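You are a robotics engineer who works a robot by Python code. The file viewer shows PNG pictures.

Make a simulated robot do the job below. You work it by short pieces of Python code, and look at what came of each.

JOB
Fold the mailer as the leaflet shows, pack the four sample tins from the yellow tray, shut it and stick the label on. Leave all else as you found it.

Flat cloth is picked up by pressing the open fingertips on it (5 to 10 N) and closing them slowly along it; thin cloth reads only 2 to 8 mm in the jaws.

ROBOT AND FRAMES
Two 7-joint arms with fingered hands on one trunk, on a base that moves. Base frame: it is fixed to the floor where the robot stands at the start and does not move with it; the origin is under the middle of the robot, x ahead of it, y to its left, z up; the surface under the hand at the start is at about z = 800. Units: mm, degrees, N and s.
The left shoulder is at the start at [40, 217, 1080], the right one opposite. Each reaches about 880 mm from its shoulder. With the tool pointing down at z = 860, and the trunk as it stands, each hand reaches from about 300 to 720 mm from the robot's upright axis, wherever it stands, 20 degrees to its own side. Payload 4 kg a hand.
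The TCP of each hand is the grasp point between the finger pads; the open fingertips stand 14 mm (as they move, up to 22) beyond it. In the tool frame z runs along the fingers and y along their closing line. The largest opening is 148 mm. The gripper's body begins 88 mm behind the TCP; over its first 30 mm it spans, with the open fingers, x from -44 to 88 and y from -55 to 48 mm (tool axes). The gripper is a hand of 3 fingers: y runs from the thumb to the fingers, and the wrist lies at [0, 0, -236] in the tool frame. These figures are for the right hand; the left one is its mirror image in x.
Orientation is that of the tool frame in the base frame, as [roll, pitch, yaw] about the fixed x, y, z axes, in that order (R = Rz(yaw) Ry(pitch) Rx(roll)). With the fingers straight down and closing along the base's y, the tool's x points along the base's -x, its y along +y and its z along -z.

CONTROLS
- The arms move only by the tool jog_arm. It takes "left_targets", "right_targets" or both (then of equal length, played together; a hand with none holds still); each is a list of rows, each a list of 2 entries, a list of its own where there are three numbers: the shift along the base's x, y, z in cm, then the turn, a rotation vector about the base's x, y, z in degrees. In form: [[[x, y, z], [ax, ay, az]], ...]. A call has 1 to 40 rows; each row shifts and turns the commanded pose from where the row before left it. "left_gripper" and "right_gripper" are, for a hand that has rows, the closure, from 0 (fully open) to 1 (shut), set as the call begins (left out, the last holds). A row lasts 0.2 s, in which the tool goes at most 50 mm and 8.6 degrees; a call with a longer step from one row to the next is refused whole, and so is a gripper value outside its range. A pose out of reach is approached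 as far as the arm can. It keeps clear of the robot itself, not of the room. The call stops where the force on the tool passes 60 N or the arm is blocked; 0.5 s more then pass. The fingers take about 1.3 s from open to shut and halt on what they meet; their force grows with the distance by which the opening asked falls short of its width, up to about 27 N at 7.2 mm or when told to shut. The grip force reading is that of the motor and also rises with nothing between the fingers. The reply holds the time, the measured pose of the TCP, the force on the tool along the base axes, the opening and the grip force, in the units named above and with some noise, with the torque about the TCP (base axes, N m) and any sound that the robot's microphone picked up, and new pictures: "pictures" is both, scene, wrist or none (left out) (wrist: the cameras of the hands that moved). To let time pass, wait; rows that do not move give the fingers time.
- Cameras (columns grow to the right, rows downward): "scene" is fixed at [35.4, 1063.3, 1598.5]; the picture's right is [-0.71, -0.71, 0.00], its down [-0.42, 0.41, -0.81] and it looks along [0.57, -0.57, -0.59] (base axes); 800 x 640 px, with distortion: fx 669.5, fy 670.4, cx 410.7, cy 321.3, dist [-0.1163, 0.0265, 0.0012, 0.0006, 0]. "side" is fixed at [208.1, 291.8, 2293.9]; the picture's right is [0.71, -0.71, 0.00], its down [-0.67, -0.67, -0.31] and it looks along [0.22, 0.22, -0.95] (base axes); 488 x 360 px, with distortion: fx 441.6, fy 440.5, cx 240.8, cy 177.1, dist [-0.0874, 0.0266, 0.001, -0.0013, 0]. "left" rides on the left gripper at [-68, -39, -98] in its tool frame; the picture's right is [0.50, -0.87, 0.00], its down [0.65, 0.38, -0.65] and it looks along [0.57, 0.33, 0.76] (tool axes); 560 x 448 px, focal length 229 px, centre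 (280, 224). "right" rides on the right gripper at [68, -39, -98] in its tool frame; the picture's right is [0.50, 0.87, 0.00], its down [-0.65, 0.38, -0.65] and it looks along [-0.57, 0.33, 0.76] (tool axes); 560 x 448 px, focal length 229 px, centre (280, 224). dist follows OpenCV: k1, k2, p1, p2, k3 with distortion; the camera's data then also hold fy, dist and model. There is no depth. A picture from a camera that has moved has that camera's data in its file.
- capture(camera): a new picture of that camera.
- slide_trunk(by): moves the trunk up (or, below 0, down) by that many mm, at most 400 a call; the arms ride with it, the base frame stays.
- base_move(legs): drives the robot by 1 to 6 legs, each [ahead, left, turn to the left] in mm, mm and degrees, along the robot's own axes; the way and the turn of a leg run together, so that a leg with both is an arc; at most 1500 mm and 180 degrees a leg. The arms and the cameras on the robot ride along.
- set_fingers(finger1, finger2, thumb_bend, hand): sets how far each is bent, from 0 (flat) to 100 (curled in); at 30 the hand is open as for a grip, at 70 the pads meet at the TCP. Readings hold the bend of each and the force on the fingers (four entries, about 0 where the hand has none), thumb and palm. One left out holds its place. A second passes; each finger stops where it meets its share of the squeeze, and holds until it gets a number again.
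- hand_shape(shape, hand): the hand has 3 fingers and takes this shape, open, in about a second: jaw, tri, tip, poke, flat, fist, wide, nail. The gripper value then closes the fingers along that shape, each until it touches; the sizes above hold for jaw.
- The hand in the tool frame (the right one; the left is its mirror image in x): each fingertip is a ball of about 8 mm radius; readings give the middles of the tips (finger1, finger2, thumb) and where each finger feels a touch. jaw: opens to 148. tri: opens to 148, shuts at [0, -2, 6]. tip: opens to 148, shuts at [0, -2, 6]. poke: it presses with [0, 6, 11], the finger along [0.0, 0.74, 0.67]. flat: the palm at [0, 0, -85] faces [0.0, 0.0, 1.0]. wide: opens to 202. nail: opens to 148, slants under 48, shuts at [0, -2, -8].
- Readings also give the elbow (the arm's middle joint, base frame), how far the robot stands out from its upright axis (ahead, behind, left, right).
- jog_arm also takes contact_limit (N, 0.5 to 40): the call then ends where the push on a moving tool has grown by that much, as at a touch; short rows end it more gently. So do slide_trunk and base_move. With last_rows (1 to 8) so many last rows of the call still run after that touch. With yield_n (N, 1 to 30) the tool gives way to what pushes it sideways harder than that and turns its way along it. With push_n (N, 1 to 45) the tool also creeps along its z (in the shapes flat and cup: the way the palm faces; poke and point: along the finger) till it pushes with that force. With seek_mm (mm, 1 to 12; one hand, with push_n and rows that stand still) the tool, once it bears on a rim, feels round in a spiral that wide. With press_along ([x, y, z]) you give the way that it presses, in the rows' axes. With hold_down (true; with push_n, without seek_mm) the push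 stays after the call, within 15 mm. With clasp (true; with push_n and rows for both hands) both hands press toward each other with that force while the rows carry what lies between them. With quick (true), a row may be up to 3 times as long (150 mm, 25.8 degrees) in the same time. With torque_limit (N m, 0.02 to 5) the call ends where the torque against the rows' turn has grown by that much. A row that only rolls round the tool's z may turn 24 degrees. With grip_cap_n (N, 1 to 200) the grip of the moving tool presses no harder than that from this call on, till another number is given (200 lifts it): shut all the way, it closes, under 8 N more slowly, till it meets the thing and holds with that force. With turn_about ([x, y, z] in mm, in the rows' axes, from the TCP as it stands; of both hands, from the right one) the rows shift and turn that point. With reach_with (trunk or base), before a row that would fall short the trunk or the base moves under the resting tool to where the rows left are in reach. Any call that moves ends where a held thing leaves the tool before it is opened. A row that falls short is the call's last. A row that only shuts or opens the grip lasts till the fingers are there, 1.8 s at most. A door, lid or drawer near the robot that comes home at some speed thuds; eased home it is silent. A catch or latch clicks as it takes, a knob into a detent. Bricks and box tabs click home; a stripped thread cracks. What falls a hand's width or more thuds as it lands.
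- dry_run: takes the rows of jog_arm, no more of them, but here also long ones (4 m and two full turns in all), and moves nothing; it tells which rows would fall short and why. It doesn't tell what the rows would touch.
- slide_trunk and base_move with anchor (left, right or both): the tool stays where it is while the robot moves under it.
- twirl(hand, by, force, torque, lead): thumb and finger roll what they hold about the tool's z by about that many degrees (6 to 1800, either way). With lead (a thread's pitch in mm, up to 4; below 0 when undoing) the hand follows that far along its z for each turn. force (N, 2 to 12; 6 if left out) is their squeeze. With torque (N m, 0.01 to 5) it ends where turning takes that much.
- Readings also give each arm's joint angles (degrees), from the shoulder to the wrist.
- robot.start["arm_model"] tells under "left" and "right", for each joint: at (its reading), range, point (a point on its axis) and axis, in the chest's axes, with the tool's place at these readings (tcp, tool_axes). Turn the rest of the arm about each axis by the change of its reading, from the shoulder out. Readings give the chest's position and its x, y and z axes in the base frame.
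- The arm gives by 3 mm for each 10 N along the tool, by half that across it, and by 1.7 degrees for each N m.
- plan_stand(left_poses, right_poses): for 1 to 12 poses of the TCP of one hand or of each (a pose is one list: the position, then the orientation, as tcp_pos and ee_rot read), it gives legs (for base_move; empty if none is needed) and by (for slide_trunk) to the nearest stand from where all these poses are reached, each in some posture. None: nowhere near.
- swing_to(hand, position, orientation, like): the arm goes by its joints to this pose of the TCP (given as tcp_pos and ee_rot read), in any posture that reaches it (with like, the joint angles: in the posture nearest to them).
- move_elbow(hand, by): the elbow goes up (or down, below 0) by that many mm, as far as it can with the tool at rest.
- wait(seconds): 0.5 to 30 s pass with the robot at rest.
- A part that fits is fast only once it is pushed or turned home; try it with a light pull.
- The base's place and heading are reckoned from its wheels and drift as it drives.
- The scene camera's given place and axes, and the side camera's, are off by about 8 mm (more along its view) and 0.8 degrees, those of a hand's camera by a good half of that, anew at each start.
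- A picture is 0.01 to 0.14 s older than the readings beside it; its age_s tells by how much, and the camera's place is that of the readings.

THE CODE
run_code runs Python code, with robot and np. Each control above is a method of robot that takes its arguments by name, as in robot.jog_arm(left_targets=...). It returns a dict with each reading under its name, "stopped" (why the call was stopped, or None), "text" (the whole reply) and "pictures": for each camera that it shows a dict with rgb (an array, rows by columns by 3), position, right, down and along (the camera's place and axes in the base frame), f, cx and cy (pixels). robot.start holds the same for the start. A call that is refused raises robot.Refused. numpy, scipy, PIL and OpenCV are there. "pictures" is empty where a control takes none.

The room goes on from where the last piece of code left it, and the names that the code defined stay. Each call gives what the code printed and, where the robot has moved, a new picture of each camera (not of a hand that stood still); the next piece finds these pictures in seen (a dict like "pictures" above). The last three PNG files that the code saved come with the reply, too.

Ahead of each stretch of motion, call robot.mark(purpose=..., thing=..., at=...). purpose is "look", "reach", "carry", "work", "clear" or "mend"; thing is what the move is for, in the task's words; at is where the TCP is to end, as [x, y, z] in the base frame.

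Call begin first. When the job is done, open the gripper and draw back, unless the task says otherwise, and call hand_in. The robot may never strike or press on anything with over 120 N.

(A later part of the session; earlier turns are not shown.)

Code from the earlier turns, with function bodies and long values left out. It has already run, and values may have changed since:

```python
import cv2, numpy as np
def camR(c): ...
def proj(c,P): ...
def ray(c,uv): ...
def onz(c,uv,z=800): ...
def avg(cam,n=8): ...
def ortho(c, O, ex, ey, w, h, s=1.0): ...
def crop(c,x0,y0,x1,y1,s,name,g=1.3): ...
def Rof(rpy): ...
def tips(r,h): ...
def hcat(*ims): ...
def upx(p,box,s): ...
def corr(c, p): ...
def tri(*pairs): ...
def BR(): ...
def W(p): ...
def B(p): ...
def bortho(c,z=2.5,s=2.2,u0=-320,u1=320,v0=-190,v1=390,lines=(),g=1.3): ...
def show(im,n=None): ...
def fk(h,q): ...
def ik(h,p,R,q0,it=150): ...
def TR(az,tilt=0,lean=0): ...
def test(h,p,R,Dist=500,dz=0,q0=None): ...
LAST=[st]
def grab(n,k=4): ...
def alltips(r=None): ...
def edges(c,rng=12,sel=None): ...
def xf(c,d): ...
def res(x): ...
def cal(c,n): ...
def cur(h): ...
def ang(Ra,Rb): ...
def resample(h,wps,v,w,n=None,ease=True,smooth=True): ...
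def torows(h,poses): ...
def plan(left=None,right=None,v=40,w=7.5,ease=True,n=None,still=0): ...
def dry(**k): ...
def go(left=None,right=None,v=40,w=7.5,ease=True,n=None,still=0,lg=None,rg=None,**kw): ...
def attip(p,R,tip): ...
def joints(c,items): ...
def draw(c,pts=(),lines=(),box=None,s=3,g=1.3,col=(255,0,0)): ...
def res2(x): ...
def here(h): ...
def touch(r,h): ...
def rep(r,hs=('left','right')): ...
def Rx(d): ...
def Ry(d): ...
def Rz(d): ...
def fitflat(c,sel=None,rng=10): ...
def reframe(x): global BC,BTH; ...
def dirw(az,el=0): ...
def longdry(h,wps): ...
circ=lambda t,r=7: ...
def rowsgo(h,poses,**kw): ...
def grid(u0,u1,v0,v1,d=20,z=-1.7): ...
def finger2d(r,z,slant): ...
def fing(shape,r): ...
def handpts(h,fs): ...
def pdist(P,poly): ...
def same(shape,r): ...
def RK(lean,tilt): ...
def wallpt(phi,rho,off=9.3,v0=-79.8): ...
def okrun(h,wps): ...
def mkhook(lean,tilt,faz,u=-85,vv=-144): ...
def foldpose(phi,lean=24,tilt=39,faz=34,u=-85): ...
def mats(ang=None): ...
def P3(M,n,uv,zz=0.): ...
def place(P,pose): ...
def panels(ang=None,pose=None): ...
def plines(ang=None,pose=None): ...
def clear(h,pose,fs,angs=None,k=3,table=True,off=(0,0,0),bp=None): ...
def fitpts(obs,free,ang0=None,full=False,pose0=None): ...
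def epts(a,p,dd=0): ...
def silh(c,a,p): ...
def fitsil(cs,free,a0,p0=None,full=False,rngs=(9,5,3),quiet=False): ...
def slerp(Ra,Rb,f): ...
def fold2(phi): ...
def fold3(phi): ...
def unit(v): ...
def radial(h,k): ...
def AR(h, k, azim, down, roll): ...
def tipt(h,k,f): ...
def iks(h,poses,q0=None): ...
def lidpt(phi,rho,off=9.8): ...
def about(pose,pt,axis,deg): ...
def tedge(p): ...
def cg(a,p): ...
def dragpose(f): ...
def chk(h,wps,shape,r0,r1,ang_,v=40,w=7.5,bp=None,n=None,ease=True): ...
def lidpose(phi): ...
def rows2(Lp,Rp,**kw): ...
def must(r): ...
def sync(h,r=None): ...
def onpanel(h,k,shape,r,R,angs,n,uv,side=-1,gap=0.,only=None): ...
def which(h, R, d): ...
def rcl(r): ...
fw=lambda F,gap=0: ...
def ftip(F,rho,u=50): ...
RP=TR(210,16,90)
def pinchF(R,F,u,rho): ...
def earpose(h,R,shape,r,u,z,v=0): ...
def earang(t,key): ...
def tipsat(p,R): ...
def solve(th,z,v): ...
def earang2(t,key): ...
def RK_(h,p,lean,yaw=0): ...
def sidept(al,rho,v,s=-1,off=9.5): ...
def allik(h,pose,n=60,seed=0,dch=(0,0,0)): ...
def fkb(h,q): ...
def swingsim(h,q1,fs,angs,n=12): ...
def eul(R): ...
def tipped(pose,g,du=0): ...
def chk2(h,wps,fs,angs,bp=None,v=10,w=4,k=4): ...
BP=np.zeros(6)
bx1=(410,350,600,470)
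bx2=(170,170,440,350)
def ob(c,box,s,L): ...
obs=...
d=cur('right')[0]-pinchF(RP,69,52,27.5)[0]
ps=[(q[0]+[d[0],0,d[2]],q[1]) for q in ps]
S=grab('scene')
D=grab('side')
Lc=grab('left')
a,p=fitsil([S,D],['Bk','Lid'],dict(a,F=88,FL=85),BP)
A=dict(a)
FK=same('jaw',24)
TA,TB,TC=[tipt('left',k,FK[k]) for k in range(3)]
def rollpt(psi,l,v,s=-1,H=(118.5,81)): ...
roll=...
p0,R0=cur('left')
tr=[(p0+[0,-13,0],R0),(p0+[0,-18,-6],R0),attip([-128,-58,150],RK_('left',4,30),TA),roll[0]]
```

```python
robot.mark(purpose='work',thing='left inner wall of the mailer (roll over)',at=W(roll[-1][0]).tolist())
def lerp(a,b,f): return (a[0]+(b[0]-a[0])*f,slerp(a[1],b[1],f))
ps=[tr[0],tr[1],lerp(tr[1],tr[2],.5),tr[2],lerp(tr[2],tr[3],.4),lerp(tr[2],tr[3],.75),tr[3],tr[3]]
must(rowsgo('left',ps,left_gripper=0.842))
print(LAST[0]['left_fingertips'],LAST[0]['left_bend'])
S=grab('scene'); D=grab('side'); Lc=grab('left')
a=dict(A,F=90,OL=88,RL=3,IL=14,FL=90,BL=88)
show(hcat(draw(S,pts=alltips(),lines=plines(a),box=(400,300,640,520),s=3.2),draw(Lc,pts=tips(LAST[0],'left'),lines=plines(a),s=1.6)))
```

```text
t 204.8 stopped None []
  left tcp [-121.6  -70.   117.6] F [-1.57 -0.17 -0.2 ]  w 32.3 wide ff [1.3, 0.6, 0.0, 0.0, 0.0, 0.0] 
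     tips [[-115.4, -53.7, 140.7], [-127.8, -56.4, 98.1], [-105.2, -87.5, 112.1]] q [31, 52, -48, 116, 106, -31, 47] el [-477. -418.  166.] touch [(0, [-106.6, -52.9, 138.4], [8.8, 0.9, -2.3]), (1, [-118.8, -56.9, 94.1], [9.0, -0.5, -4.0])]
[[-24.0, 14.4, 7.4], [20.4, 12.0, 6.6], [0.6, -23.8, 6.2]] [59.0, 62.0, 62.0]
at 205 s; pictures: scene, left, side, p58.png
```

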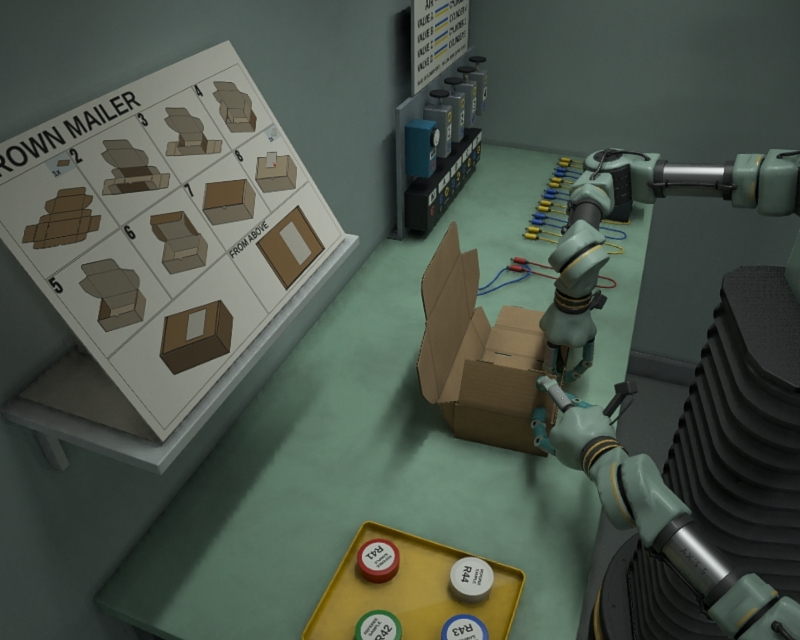

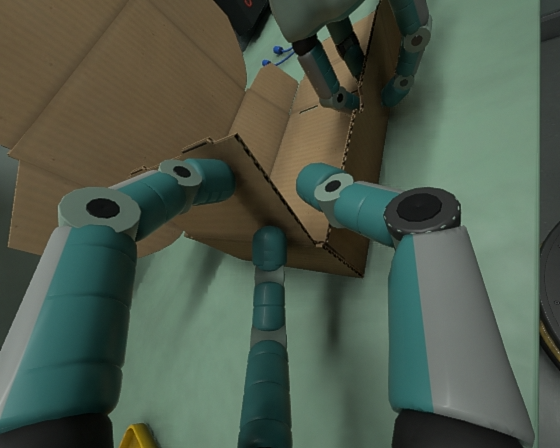

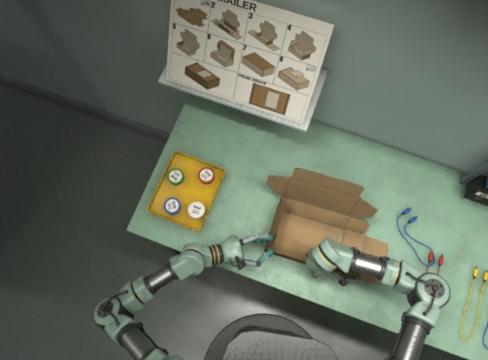

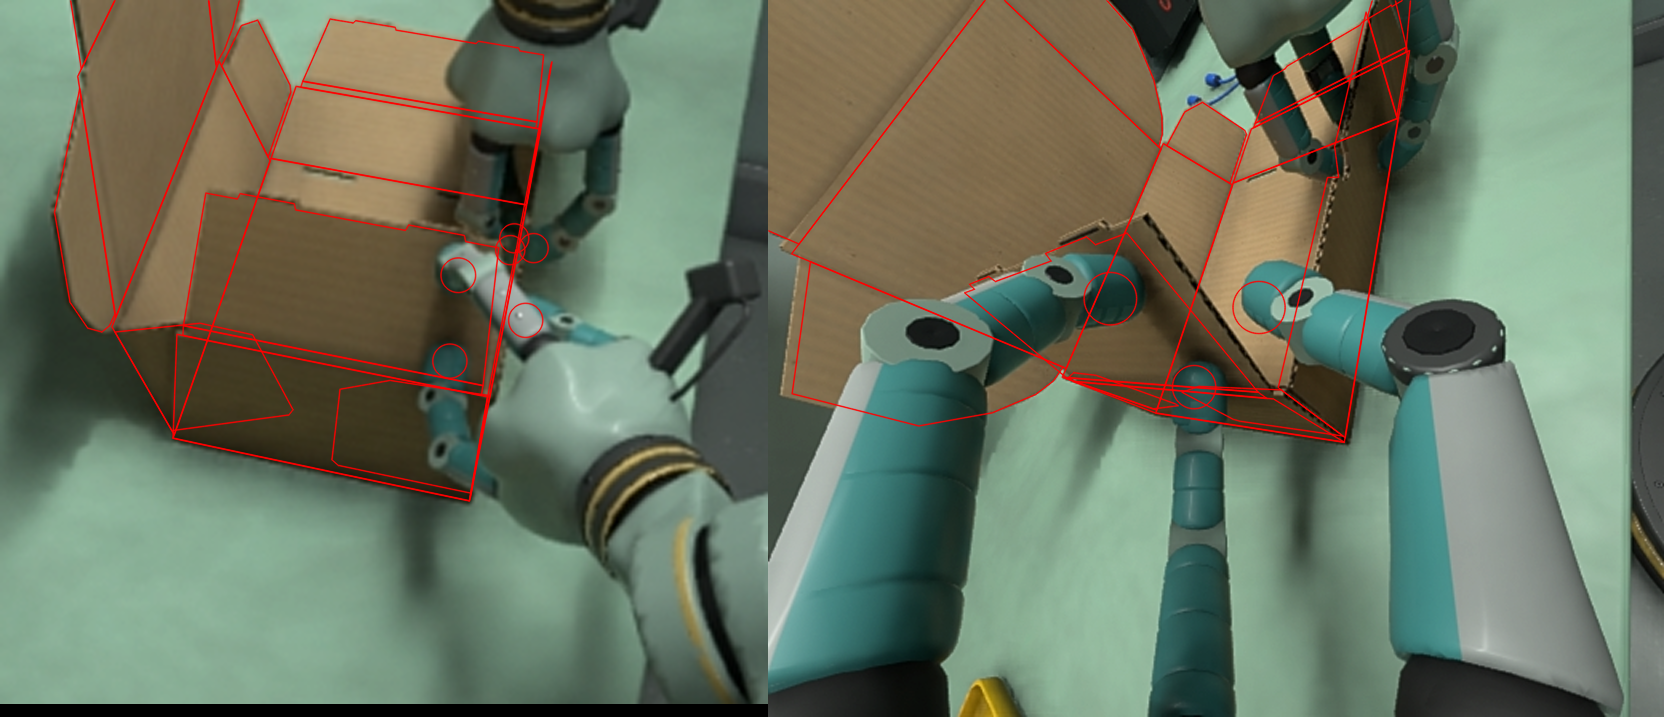

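```python
roll=[(q[0]+[0,-1,0],q[1]) for q in roll]
must(go(left=roll[1:],v=10,w=5.5,still=2,contact_limit=9))
print(LAST[0]['left_fingertips'],LAST[0]['left_bend'])
S=grab('scene'); D=grab('side'); Lc=grab('left'); Rc=grab('right')
a,p=fitsil([S,D],['Bk','Lid'],dict(A,F=90,OL=90,RL=8,IL=77,FL=90,BL=90),BP)
show(hcat(draw(S,pts=alltips(),lines=plines(a,p),box=(400,300,640,520),s=3.2),draw(Lc,pts=tips(LAST[0],'left'),lines=plines(a,p),s=1.6)))
```

```text
t 208.3 stopped stopped in row 15 (left hand): the force on the tool changed by as much as was asked; the commanded pose now lies on the row's line, as far along as the tool got ["stopped in row 15 (left hand): the force on the tool changed by as much as was asked; the commanded pose now lies on the row's line, as far along as the tool got"]
  left tcp [-113.1  -72.7   92.5] F [-0.72 -0.07  3.8 ]  w 33.0 wide ff [3.5, 0.1, 0.0, 0.0, 0.6, 0.0] 
     tips [[-96.3, -56.9, 102.0], [-135.0, -62.2, 87.7], [-105.4, -87.3, 74.3]] q [56, 37, -70, 136, 66, -106, 124] el [-423. -288.  200.] touch [(0, [-92.8, -56.2, 92.7], [3.5, 0.7, -9.3]), (2, [-103.5, -81.2, 74.9], [1.9, 6.1, 0.6])]
Traceback (most recent call last):
  File "code111", line 2, in <module>
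    must(go(left=roll[1:],v=10,w=5.5,still=2,contact_limit=9))
    ~~~~^^^^^^^^^^^^^^^^^^^^^^^^^^^^^^^^^^^^^^^^^^^^^^^^^^^^^^
  File "code67", line 3, in must
    if r['stopped']: raise RuntimeError(r['stopped'])
                     ^^^^^^^^^^^^^^^^^^^^^^^^^^^^^^^^
RuntimeError: stopped in row 15 (left hand): the force on the tool changed by as much as was asked; the commanded pose now lies on the row's line, as far along as the tool got
at 208 s; pictures: scene, left, side
```

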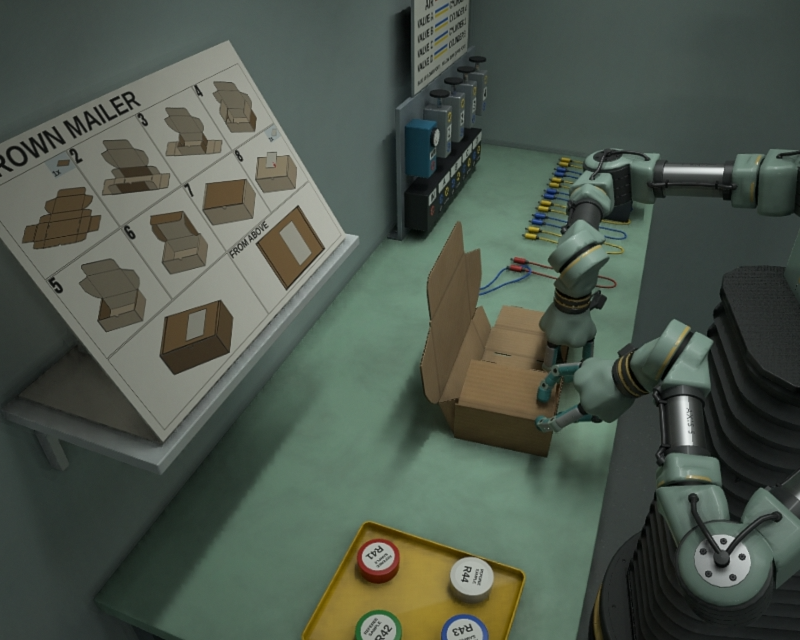

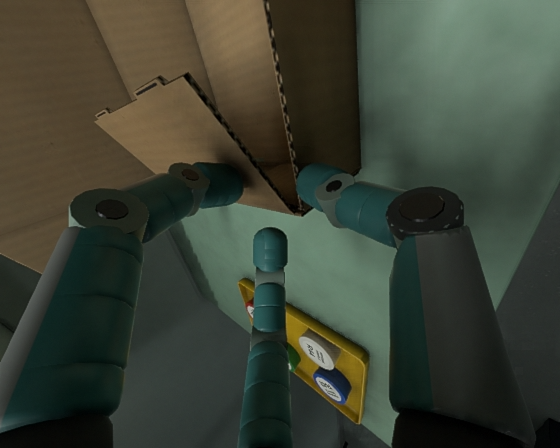

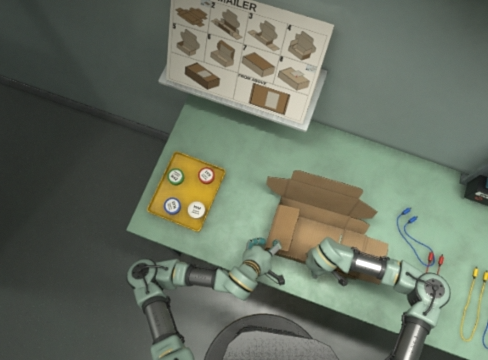

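```python
S=grab('scene'); D=grab('side'); Lc=grab('left'); Rc=grab('right')
a,p=fitsil([S,D],['Bk','Lid'],dict(A,F=90,OL=90,RL=8,IL=58,FL=90,BL=90),BP)
show(hcat(draw(S,pts=alltips(),lines=plines(a,p),box=(410,340,600,470),s=4.5,g=1.6),draw(Lc,pts=tips(LAST[0],'left'),lines=plines(a,p),box=(60,40,400,300),s=2.6,g=1.6)))
show(hcat(draw(S,box=(420,350,500,450),s=7,g=2),draw(Rc,box=(200,260,420,448),s=3.7,g=2.5),draw(Lc,box=(200,120,380,260),s=4,g=2)))
```

```text
n [188, 238] med 0.33 pose [-0.9 -0.7  0.   0.   0.   0.1] {'F': 90.0, 'Bk': 64.6, 'DR': 12.3, 'Lid': 18.9, 'DL': 3.3, 'FL': 90.0, 'BL': 90.0, 'OL': 90.0, 'RL': 8.0, 'IL': 58.0}
at 208 s; pictures: p59.png
```

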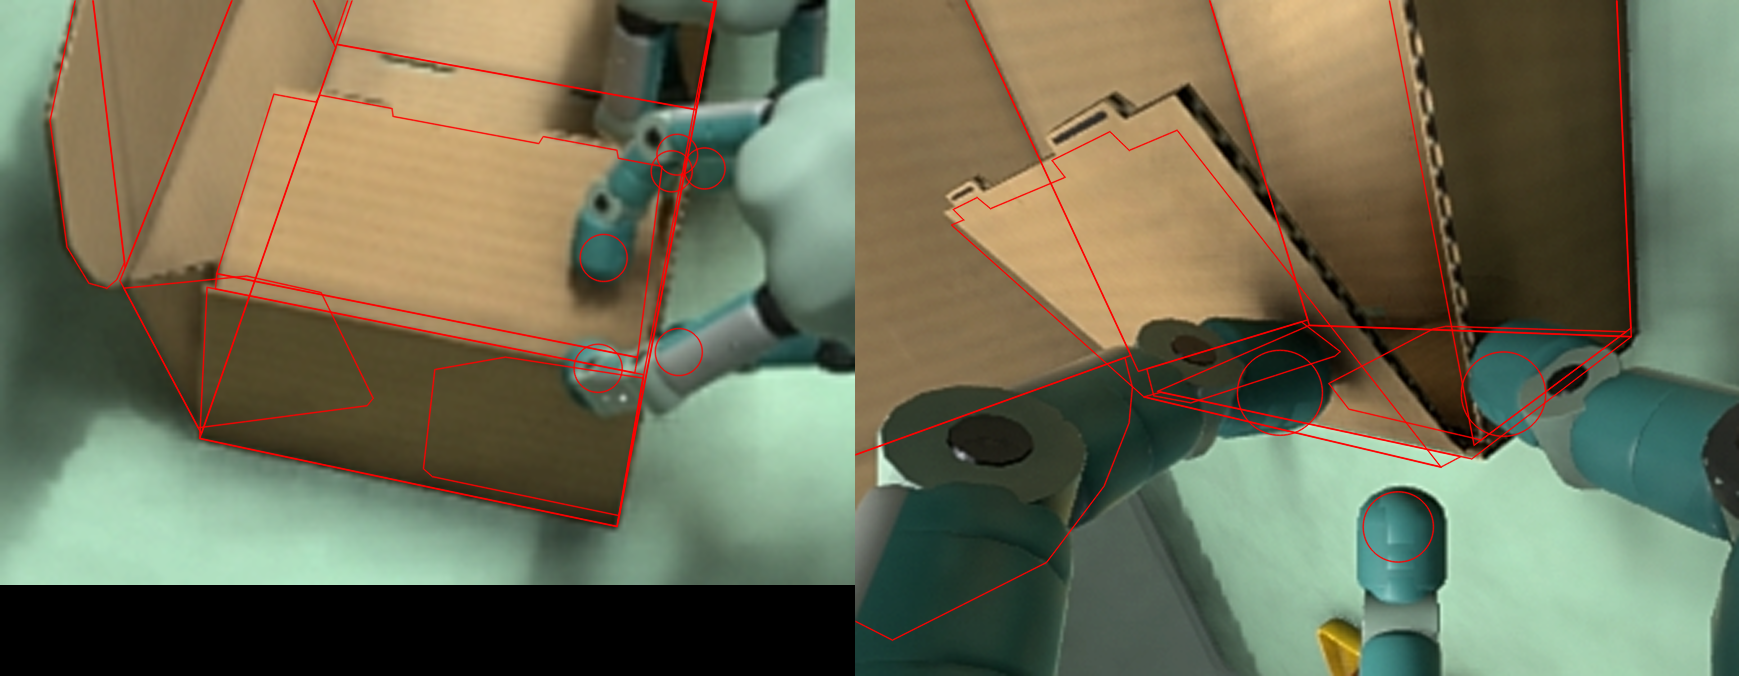

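```python
A=dict(a)
p0,R0=cur('left'); print(p0,(p0+TA@R0.T).round(1),ang(R0,roll[-1][1]))
R1=roll[-1][1]
wps=[(p0+[0,-3,0],R0),attip([-96,-60.5,92],R1,TA)]
r=go(left=wps,v=3,w=2,ease=False,still=2,contact_limit=8)
print(LAST[0]['left_fingertips'],LAST[0]['left_bend'])
S=grab('scene'); D=grab('side'); Lc=grab('left'); Rc=grab('right')
a,p=fitsil([S,D],['Bk','Lid'],dict(A,F=89,OL=90,RL=8,IL=77,FL=90,BL=90),BP)
show(hcat(draw(S,pts=alltips(),lines=plines(a,p),box=(410,340,600,470),s=4.5,g=1.6),draw(Lc,pts=tips(LAST[0],'left'),lines=plines(a,p),box=(60,40,400,300),s=2.6,g=1.6)),'a1.png')
show(hcat(draw(S,box=(420,350,500,450),s=6,g=2),draw(Rc,box=(200,260,420,448),s=3,g=2.5),draw(Lc,box=(200,120,380,260),s=3,g=2)),'a2.png')
```

```text
[-112.93  -72.38   91.56] [-95.9 -57.  100.7] 2.890811609709266
t 210.3 stopped stopped in row 6 (left hand): the force on the tool changed by as much as was asked; the commanded pose now lies on the row's line, as far along as the tool got ["stopped in row 6 (left hand): the force on the tool changed by as much as was asked; the commanded pose now lies on the row's line, as far along as the tool got"]
  left tcp [-113.   -74.6   91.4] F [-1.54 -0.54 10.57] mean w 33.2 wide ff [4.1, 0.1, 0.0, 0.0, 0.1, 0.1] 
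     tips [[-95.4, -59.1, 99.6], [-135.3, -64.5, 87.5], [-105.7, -88.9, 72.8]] q [56, 36, -72, 136, 67, -111, 128] el [-414. -278.  199.] touch [(0, [-91.3, -57.9, 89.9], [4.0, 1.2, -9.8])]
[[-21.2, 11.4, 6.3], [20.9, 11.9, 5.8], [0.6, -23.8, 6.2]] [62.0, 61.0, 61.0]
n [182, 236] med 0.34 pose [-0.9 -0.4  0.   0.   0.   0.1] {'F': 89.0, 'Bk': 65.3, 'DR': 12.3, 'Lid': 18.6, 'DL': 3.3, 'FL': 90.0, 'BL': 90.0, 'OL': 90.0, 'RL': 8.0, 'IL': 77.0}
at 210 s; pictures: scene, side, a1.png, a2.png
```

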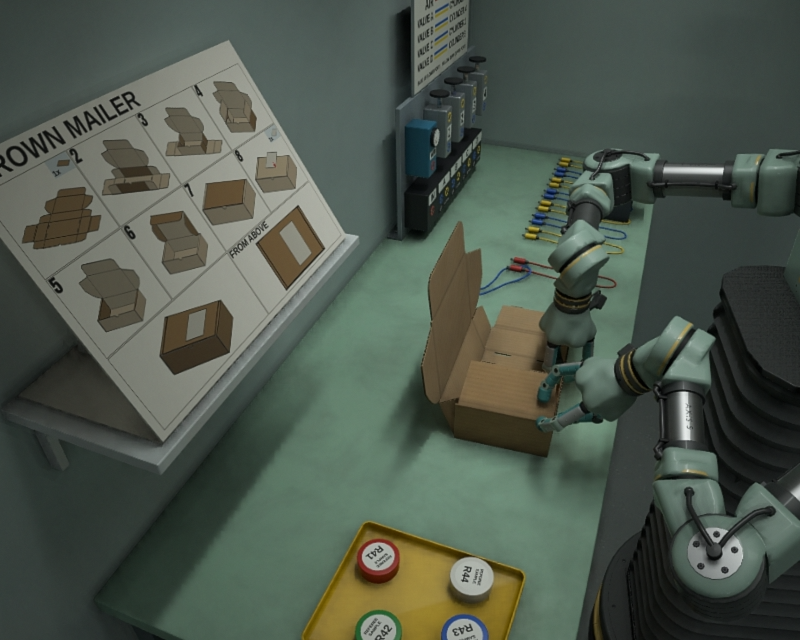

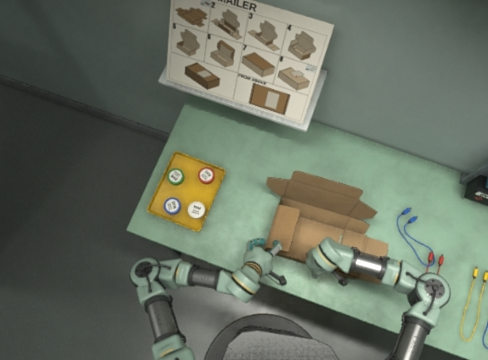

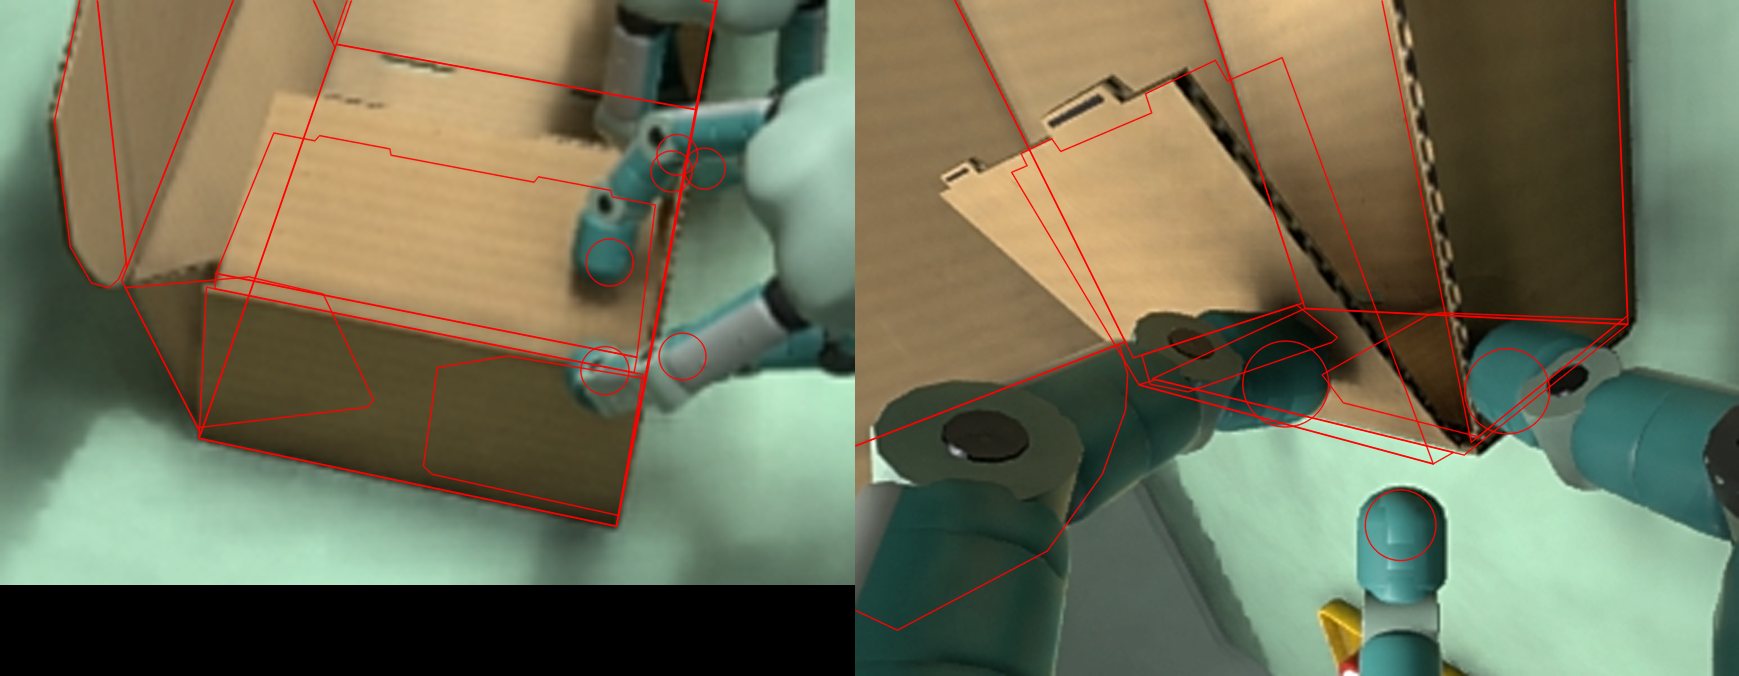

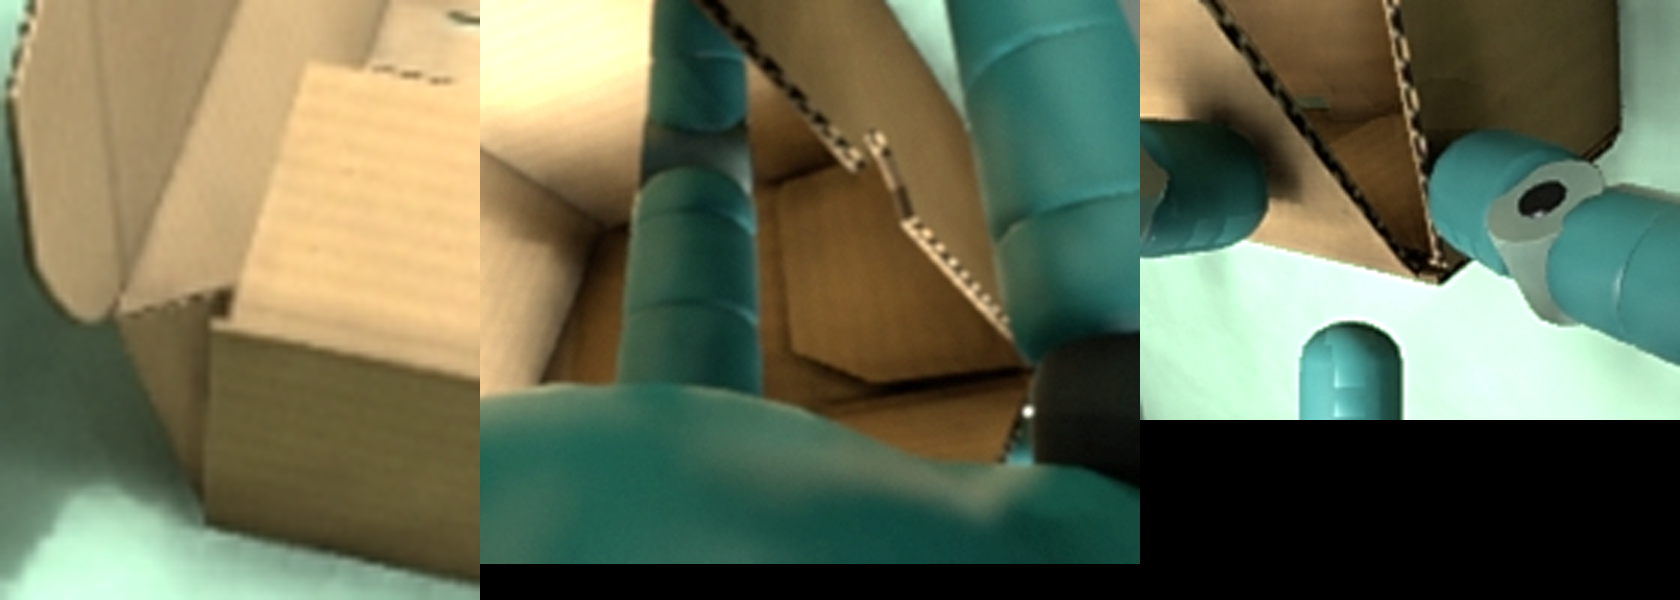

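```python
print(np.array(LAST[0]['left_force'])@BR())
reframe([p[0],p[1],p[5]]); BP=np.zeros(6); A=dict(a,IL=59,F=88)
sync('left'); p0,R0=cur('left'); tA=p0+TA@R0.T; print(tA.round(1),B(tips(LAST[0],'left')).round(1))
for p_,le,yw in [(62,41,8),(64,44,6),(60,40,5)]:
    q=attip(tA+[0,-0.5,0],RK_('left',p_,le,yw),TA); print(p_,le,(q[0]+np.array([TA,TB,TC])@q[1].T).round(1).tolist(),clear('left',q,FK,A,k=4),iks('left',[q]),okrun('left',[q]))
# right hand hook
RHK=TR(210,10,90); F40=fing('jaw',40); TFAR=(tipt('right',1,F40)+tipt('right',2,F40))/2
def hookpose(Bk,Lid,u=0,gap=0,s=192):
    M=mats(dict(Bk=Bk,Lid=Lid)); return attip(P3(M,'T',(u,150.5+s))[0]-M['T'][:3,2]*(9.5+gap),RHK,TFAR)
h0=hookpose(65,18.6,gap=12); sync('right'); pr,Rr0=cur('right')
appr=[(pr+[0,0,30],Rr0),(pr+[0,3,105],Rr0),(np.array([25,10,285.]),slerp(Rr0,RHK,.6)),(h0[0]+[0,-25,52],RHK),(h0[0]+[0,-2,38],RHK),h0]
pull=[hookpose(b,l) for b,l in [(65,18.6),(68,22),(75,24),(83,26)]]
print(h0[0].round(),[x[0].round() for x in pull]); chk('right',appr,'jaw',10,40,A); print(okrun('right',appr+pull)); print(iks('right',appr[2:]+pull[-1:]))
for q,(b,l) in zip(pull,[(65,18.6),(68,22),(75,24),(83,26)]): print(clear('right',q,[F40]*3,dict(A,Bk=b,Lid=l),k=4))
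```

```text
[-0.2   0.68  4.8 ]
[-95.  -58.2  99. ] [[ -94.5  -58.6   99.6]
 [-134.5  -64.    87.5]
 [-104.9  -88.3   72.8]]
62 41 [[-95.0, -58.7, 99.0], [-131.4, -63.8, 79.5], [-98.5, -86.6, 68.4]] [('f0tip/IL', -3.7), ('f2tip/F', -2.2), ('f1tip/RL', 1.8), ('f1tip/OL', 2.0)] [([48, 40, -68, 137, 51, -95, 123], 0, [-429, -321, 174])] OK
64 44 [[-95.0, -58.7, 99.0], [-132.2, -62.6, 80.8], [-100.0, -85.2, 67.4]] [('f0tip/IL', -3.7), ('f2tip/F', -3.5), ('f1tip/RL', 2.7), ('f1tip/IL', 3.1)] [([47, 40, -69, 137, 48, -96, 122], 0, [-427, -322, 172])] OK
60 40 [[-95.0, -58.7, 99.0], [-130.9, -61.8, 78.2], [-99.0, -86.7, 68.6]] [('f0tip/IL', -3.7), ('f2tip/F', -2.1), ('f1tip/RL', 1.1), ('f1tip/OL', 1.2)] [([47, 42, -66, 136, 52, -87, 116], 0, [-440, -331, 179])] OK
[  0. 130. 260.] [array([  0., 118., 261.]), array([  0.,  93., 265.]), array([  0.,  54., 267.]), array([  0.,  11., 262.])]
right 14 rows; tightest [(4.7, 0, 'f2tip/F'), (9.8, 11, 'f1tip/T'), (10.8, 12, 'f1m/T'), (11.2, 1, 'f2tip/F')]
OK
[([107, 19, -88, 87, -121, 120, 96], 0, [285, -102, 470]), ([109, 8, -93, 56, -122, 117, 77], 0, [214, -106, 484]), ([107, 5, -93, 48, -122, 115, 73], 0, [196, -104, 473]), ([103, 7, -93, 52, -123, 112, 77], 0, [204, -97, 450]), ([104, 17, -88, 89, -125, 117, 102], 0, [269, -97, 457])]
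[('f1m/T', -2.3), ('f2m/T', -2.3), ('f2d/T', -1.3), ('f1d/T', -1.3)]
[('f1tip/T', -0.5), ('f2tip/T', -0.5), ('f2m/T', -0.1), ('f1m/T', -0.1)]
[('f1tip/T', -0.5), ('f2tip/T', -0.5), ('f1d/T', 2.6), ('f2d/T', 2.6)]
[('f1tip/T', -0.5), ('f2tip/T', -0.5), ('f1d/T', 4.8), ('f2d/T', 4.8)]
at 210 s; pictures: scene, side
```

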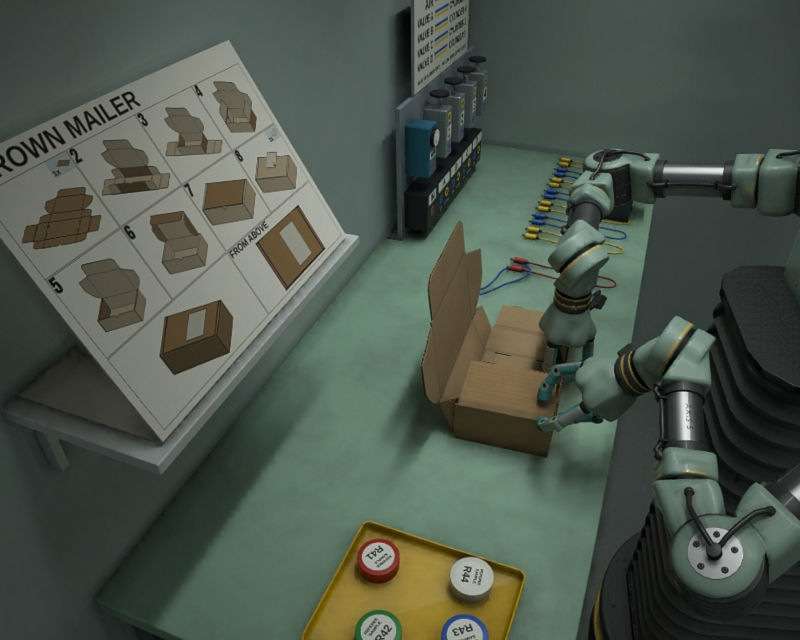

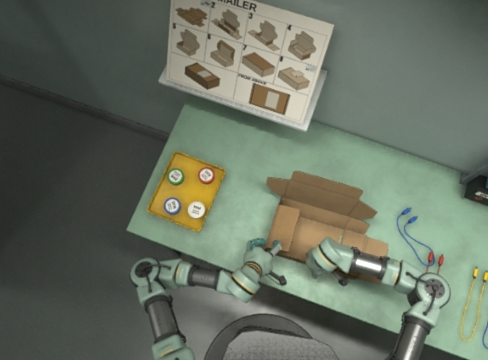

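```python
q=attip(tA+[0,-1.7,0],RK_('left',62,40,8),TA)
must(go(left=[q],n=4))
robot.mark(purpose='reach',thing='lid of the mailer (to draw the back wall upright)',at=W(h0[0]).tolist())
must(rowsgo('right',[(pr+[0,0,3],Rr0),(pr+[0,0,5],Rr0),(pr+[0,0,12],Rr0)]+[(pr+[0,0,z],Rr0) for z in (28,52)],right_gripper=rcl(40),grip_cap_n=200))
print('left',B(tips(LAST[0],'left')).round(1),LAST[0]['left_finger forces'])
must(go(right=appr[1:],v=42))
print('left',B(tips(LAST[0],'left')).round(1),LAST[0]['left_finger forces'])
S=grab('scene'); D=grab('side'); Lc=grab('left'); Rc=grab('right')
a,p=fitsil([S,D],['Bk','Lid','F'],dict(A,F=86),BP)
show(hcat(draw(S,pts=alltips(),lines=plines(a,p),box=(380,170,660,480),s=2.4,g=1.4),draw(Lc,pts=tips(LAST[0],'left'),lines=plines(a,p),s=1.6,g=1.6)),'a1.png')
```

```text
t 211.6 stopped None []
  left tcp [-111.5  -76.5   88.3] F [-2.42  1.2   2.3 ]  w 32.8 wide ff [3.4, 0.0, 0.0, 0.0, 0.0, 0.0] 
     tips [[-96.3, -61.9, 100.2], [-133.0, -66.5, 81.4], [-100.9, -89.5, 70.3]] q [49, 40, -68, 138, 54, -96, 123] el [-429. -318.  177.] touch [(0, [-92.6, -58.6, 91.9], [3.7, 3.3, -8.3])]
t 214.1 stopped None []
  right tcp [ 52.7 -70.6  77.1] F [-0.32 -0.17 -0.1 ]  w 64.1 jaw ff [0.0, 0.0, 0.1, 0.1, 0.0, 0.0] 
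     tips [[52.8, -110.0, 71.5], [18.9, -51.4, 70.4], [87.2, -50.7, 72.0]] q [82, 27, -90, 110, -133, 109, 116] el [ 330. -100.  320.] touch None
left [[ -96.3  -61.7   99.9]
 [-132.9  -66.9   80. ]
 [-100.8  -90.    69. ]] [2.9, 0.1, 0.0, 0.0, 0.4, 0.0]
t 218.0 stopped None []
  right tcp [  1.7 132.  257.9] F [ 0.35 -0.19  0.  ]  w 64.1 jaw ff [0.0, 0.1, 0.0, 0.0, 0.0, 0.1] 
     tips [[1.8, 94.2, 245.5], [-32.2, 152.0, 254.8], [36.2, 152.5, 256.2]] q [104, 8, -93, 55, -123, 111, 78] el [211. -95. 452.] touch None
left [[ -94.4  -59.4   99.9]
 [-132.   -66.    80.1]
 [ -99.8  -89.1   69.1]] [3.6, 0.0, 0.0, 0.1, 0.3, 0.0]
n [163, 254] med 0.34 pose [10.   6.1  0.   0.   0.   0.9] {'F': 83.1, 'Bk': 67.0, 'DR': 12.3, 'Lid': 17.2, 'DL': 3.3, 'FL': 90.0, 'BL': 90.0, 'OL': 90.0, 'RL': 8.0, 'IL': 59.0}
at 218 s; pictures: scene, right, left, side, a1.png
```

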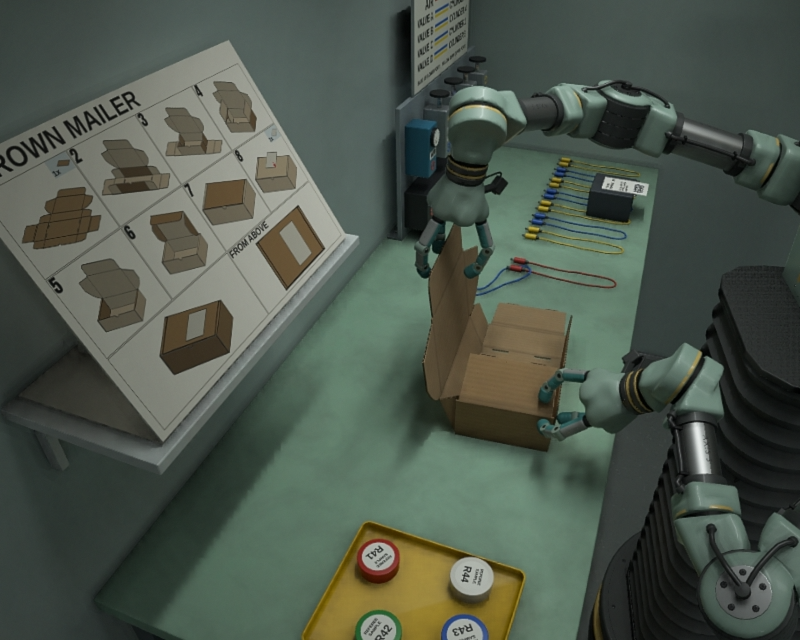

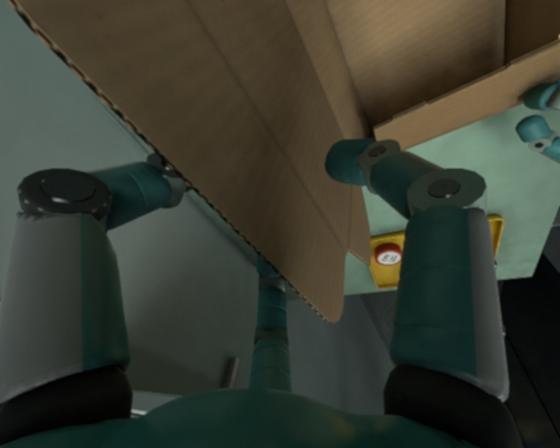

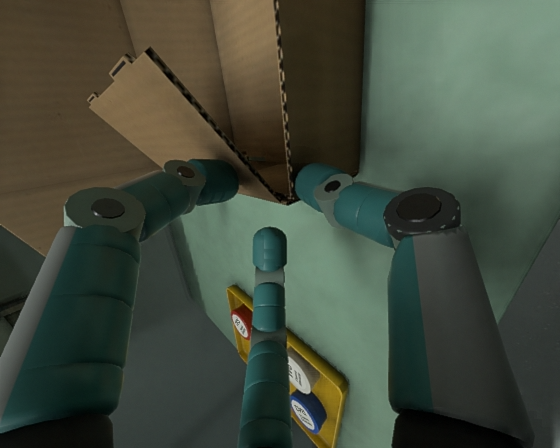

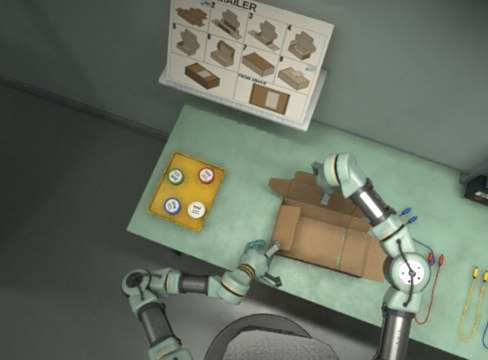

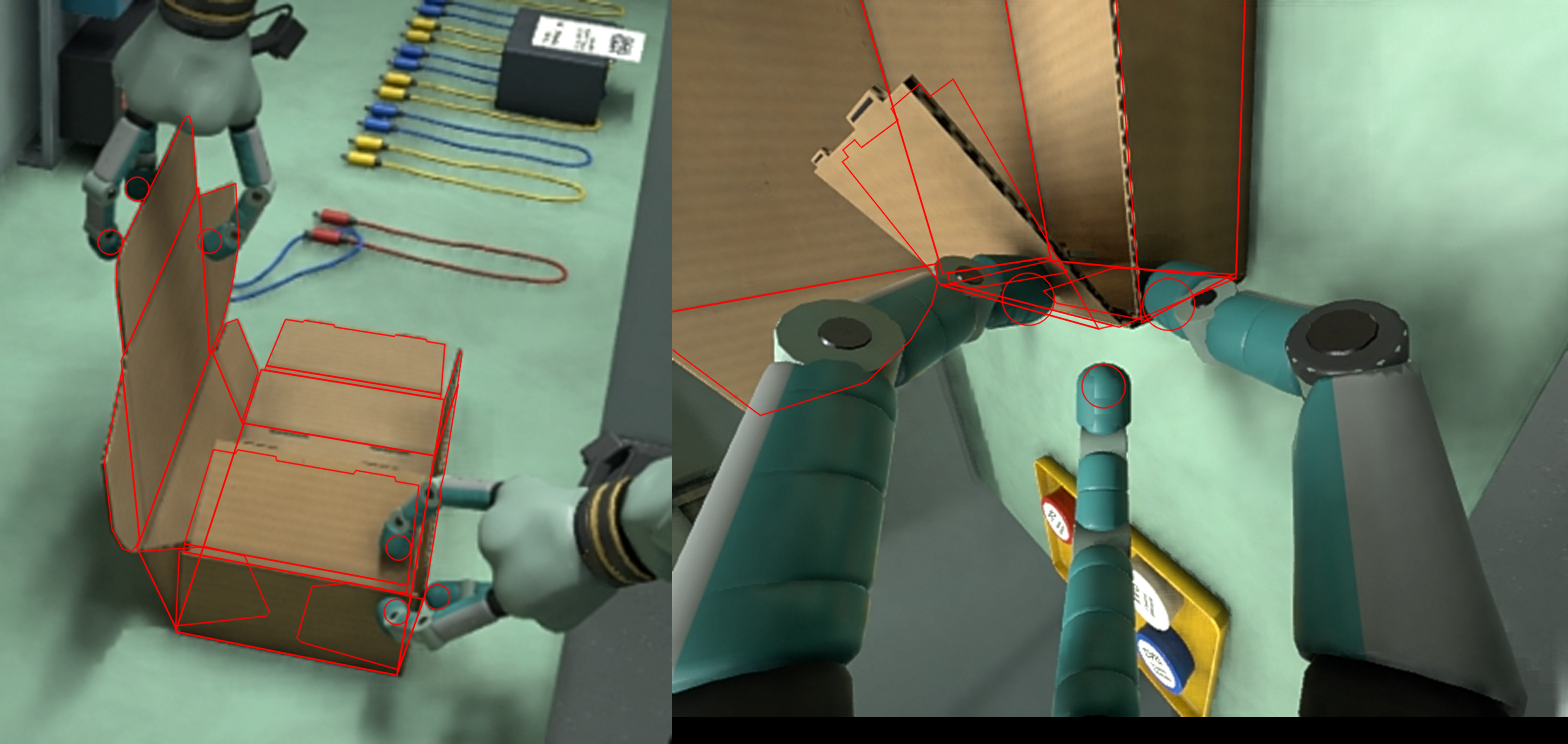

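```python
reframe([p[0],p[1],p[5]]); BP=np.zeros(6); A=dict(a,IL=48)
print(B(tips(LAST[0],'left')).round(1),cur('right')[0].round(1))
pull=[hookpose(b,l,u=-8) for b,l in [(67,17.5),(69,21),(75,23),(81,25)]]
robot.mark(purpose='work',thing='back wall of the mailer (draw upright by the lid)',at=W(pull[-1][0]).tolist())
must(go(right=pull,v=16,still=2))
print('left',B(tips(LAST[0],'left')).round(1),LAST[0]['left_finger forces'])
S=grab('scene'); D=grab('side'); Lc=grab('left'); Rc=grab('right')
a,p=fitsil([S,D],['Bk','Lid','F'],dict(A,Bk=81,Lid=25),BP)
show(hcat(draw(S,pts=alltips(),lines=plines(a,p),box=(400,190,680,480),s=2.5,g=1.4),draw(Lc,pts=tips(LAST[0],'left'),lines=plines(a,p),s=1.6,g=1.6)),'a1.png')
```

```text
[[-105.5  -63.8   99.9]
 [-143.1  -69.7   80.1]
 [-111.4  -93.3   69.1]] [ -8.  124.3 259.7]
t 221.2 stopped None []
  right tcp [ -7.6  24.6 262.7] F [ 0.09  0.09 -0.16] mean w 64.4 jaw ff [0.0, 0.1, 0.0, 0.0, 0.0, 0.0] 
     tips [[-7.5, -13.2, 250.3], [-41.4, 44.6, 259.6], [26.9, 45.0, 261.1]] q [105, 17, -89, 86, -124, 115, 99] el [ 257. -107.  462.] touch None
left [[-107.1  -65.9   99.5]
 [-144.1  -70.2   79.7]
 [-111.9  -94.5   70.5]] [2.5, 0.1, 0.0, 0.0, 0.0, 0.1]
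n [121, 235] med 0.39 pose [0.3 0.3 0.  0.  0.  0. ] {'F': 82.8, 'Bk': 87.3, 'DR': 12.3, 'Lid': 16.3, 'DL': 3.3, 'FL': 90.0, 'BL': 90.0, 'OL': 90.0, 'RL': 8.0, 'IL': 48.0}
at 221 s; pictures: scene, right, side, a1.png
```

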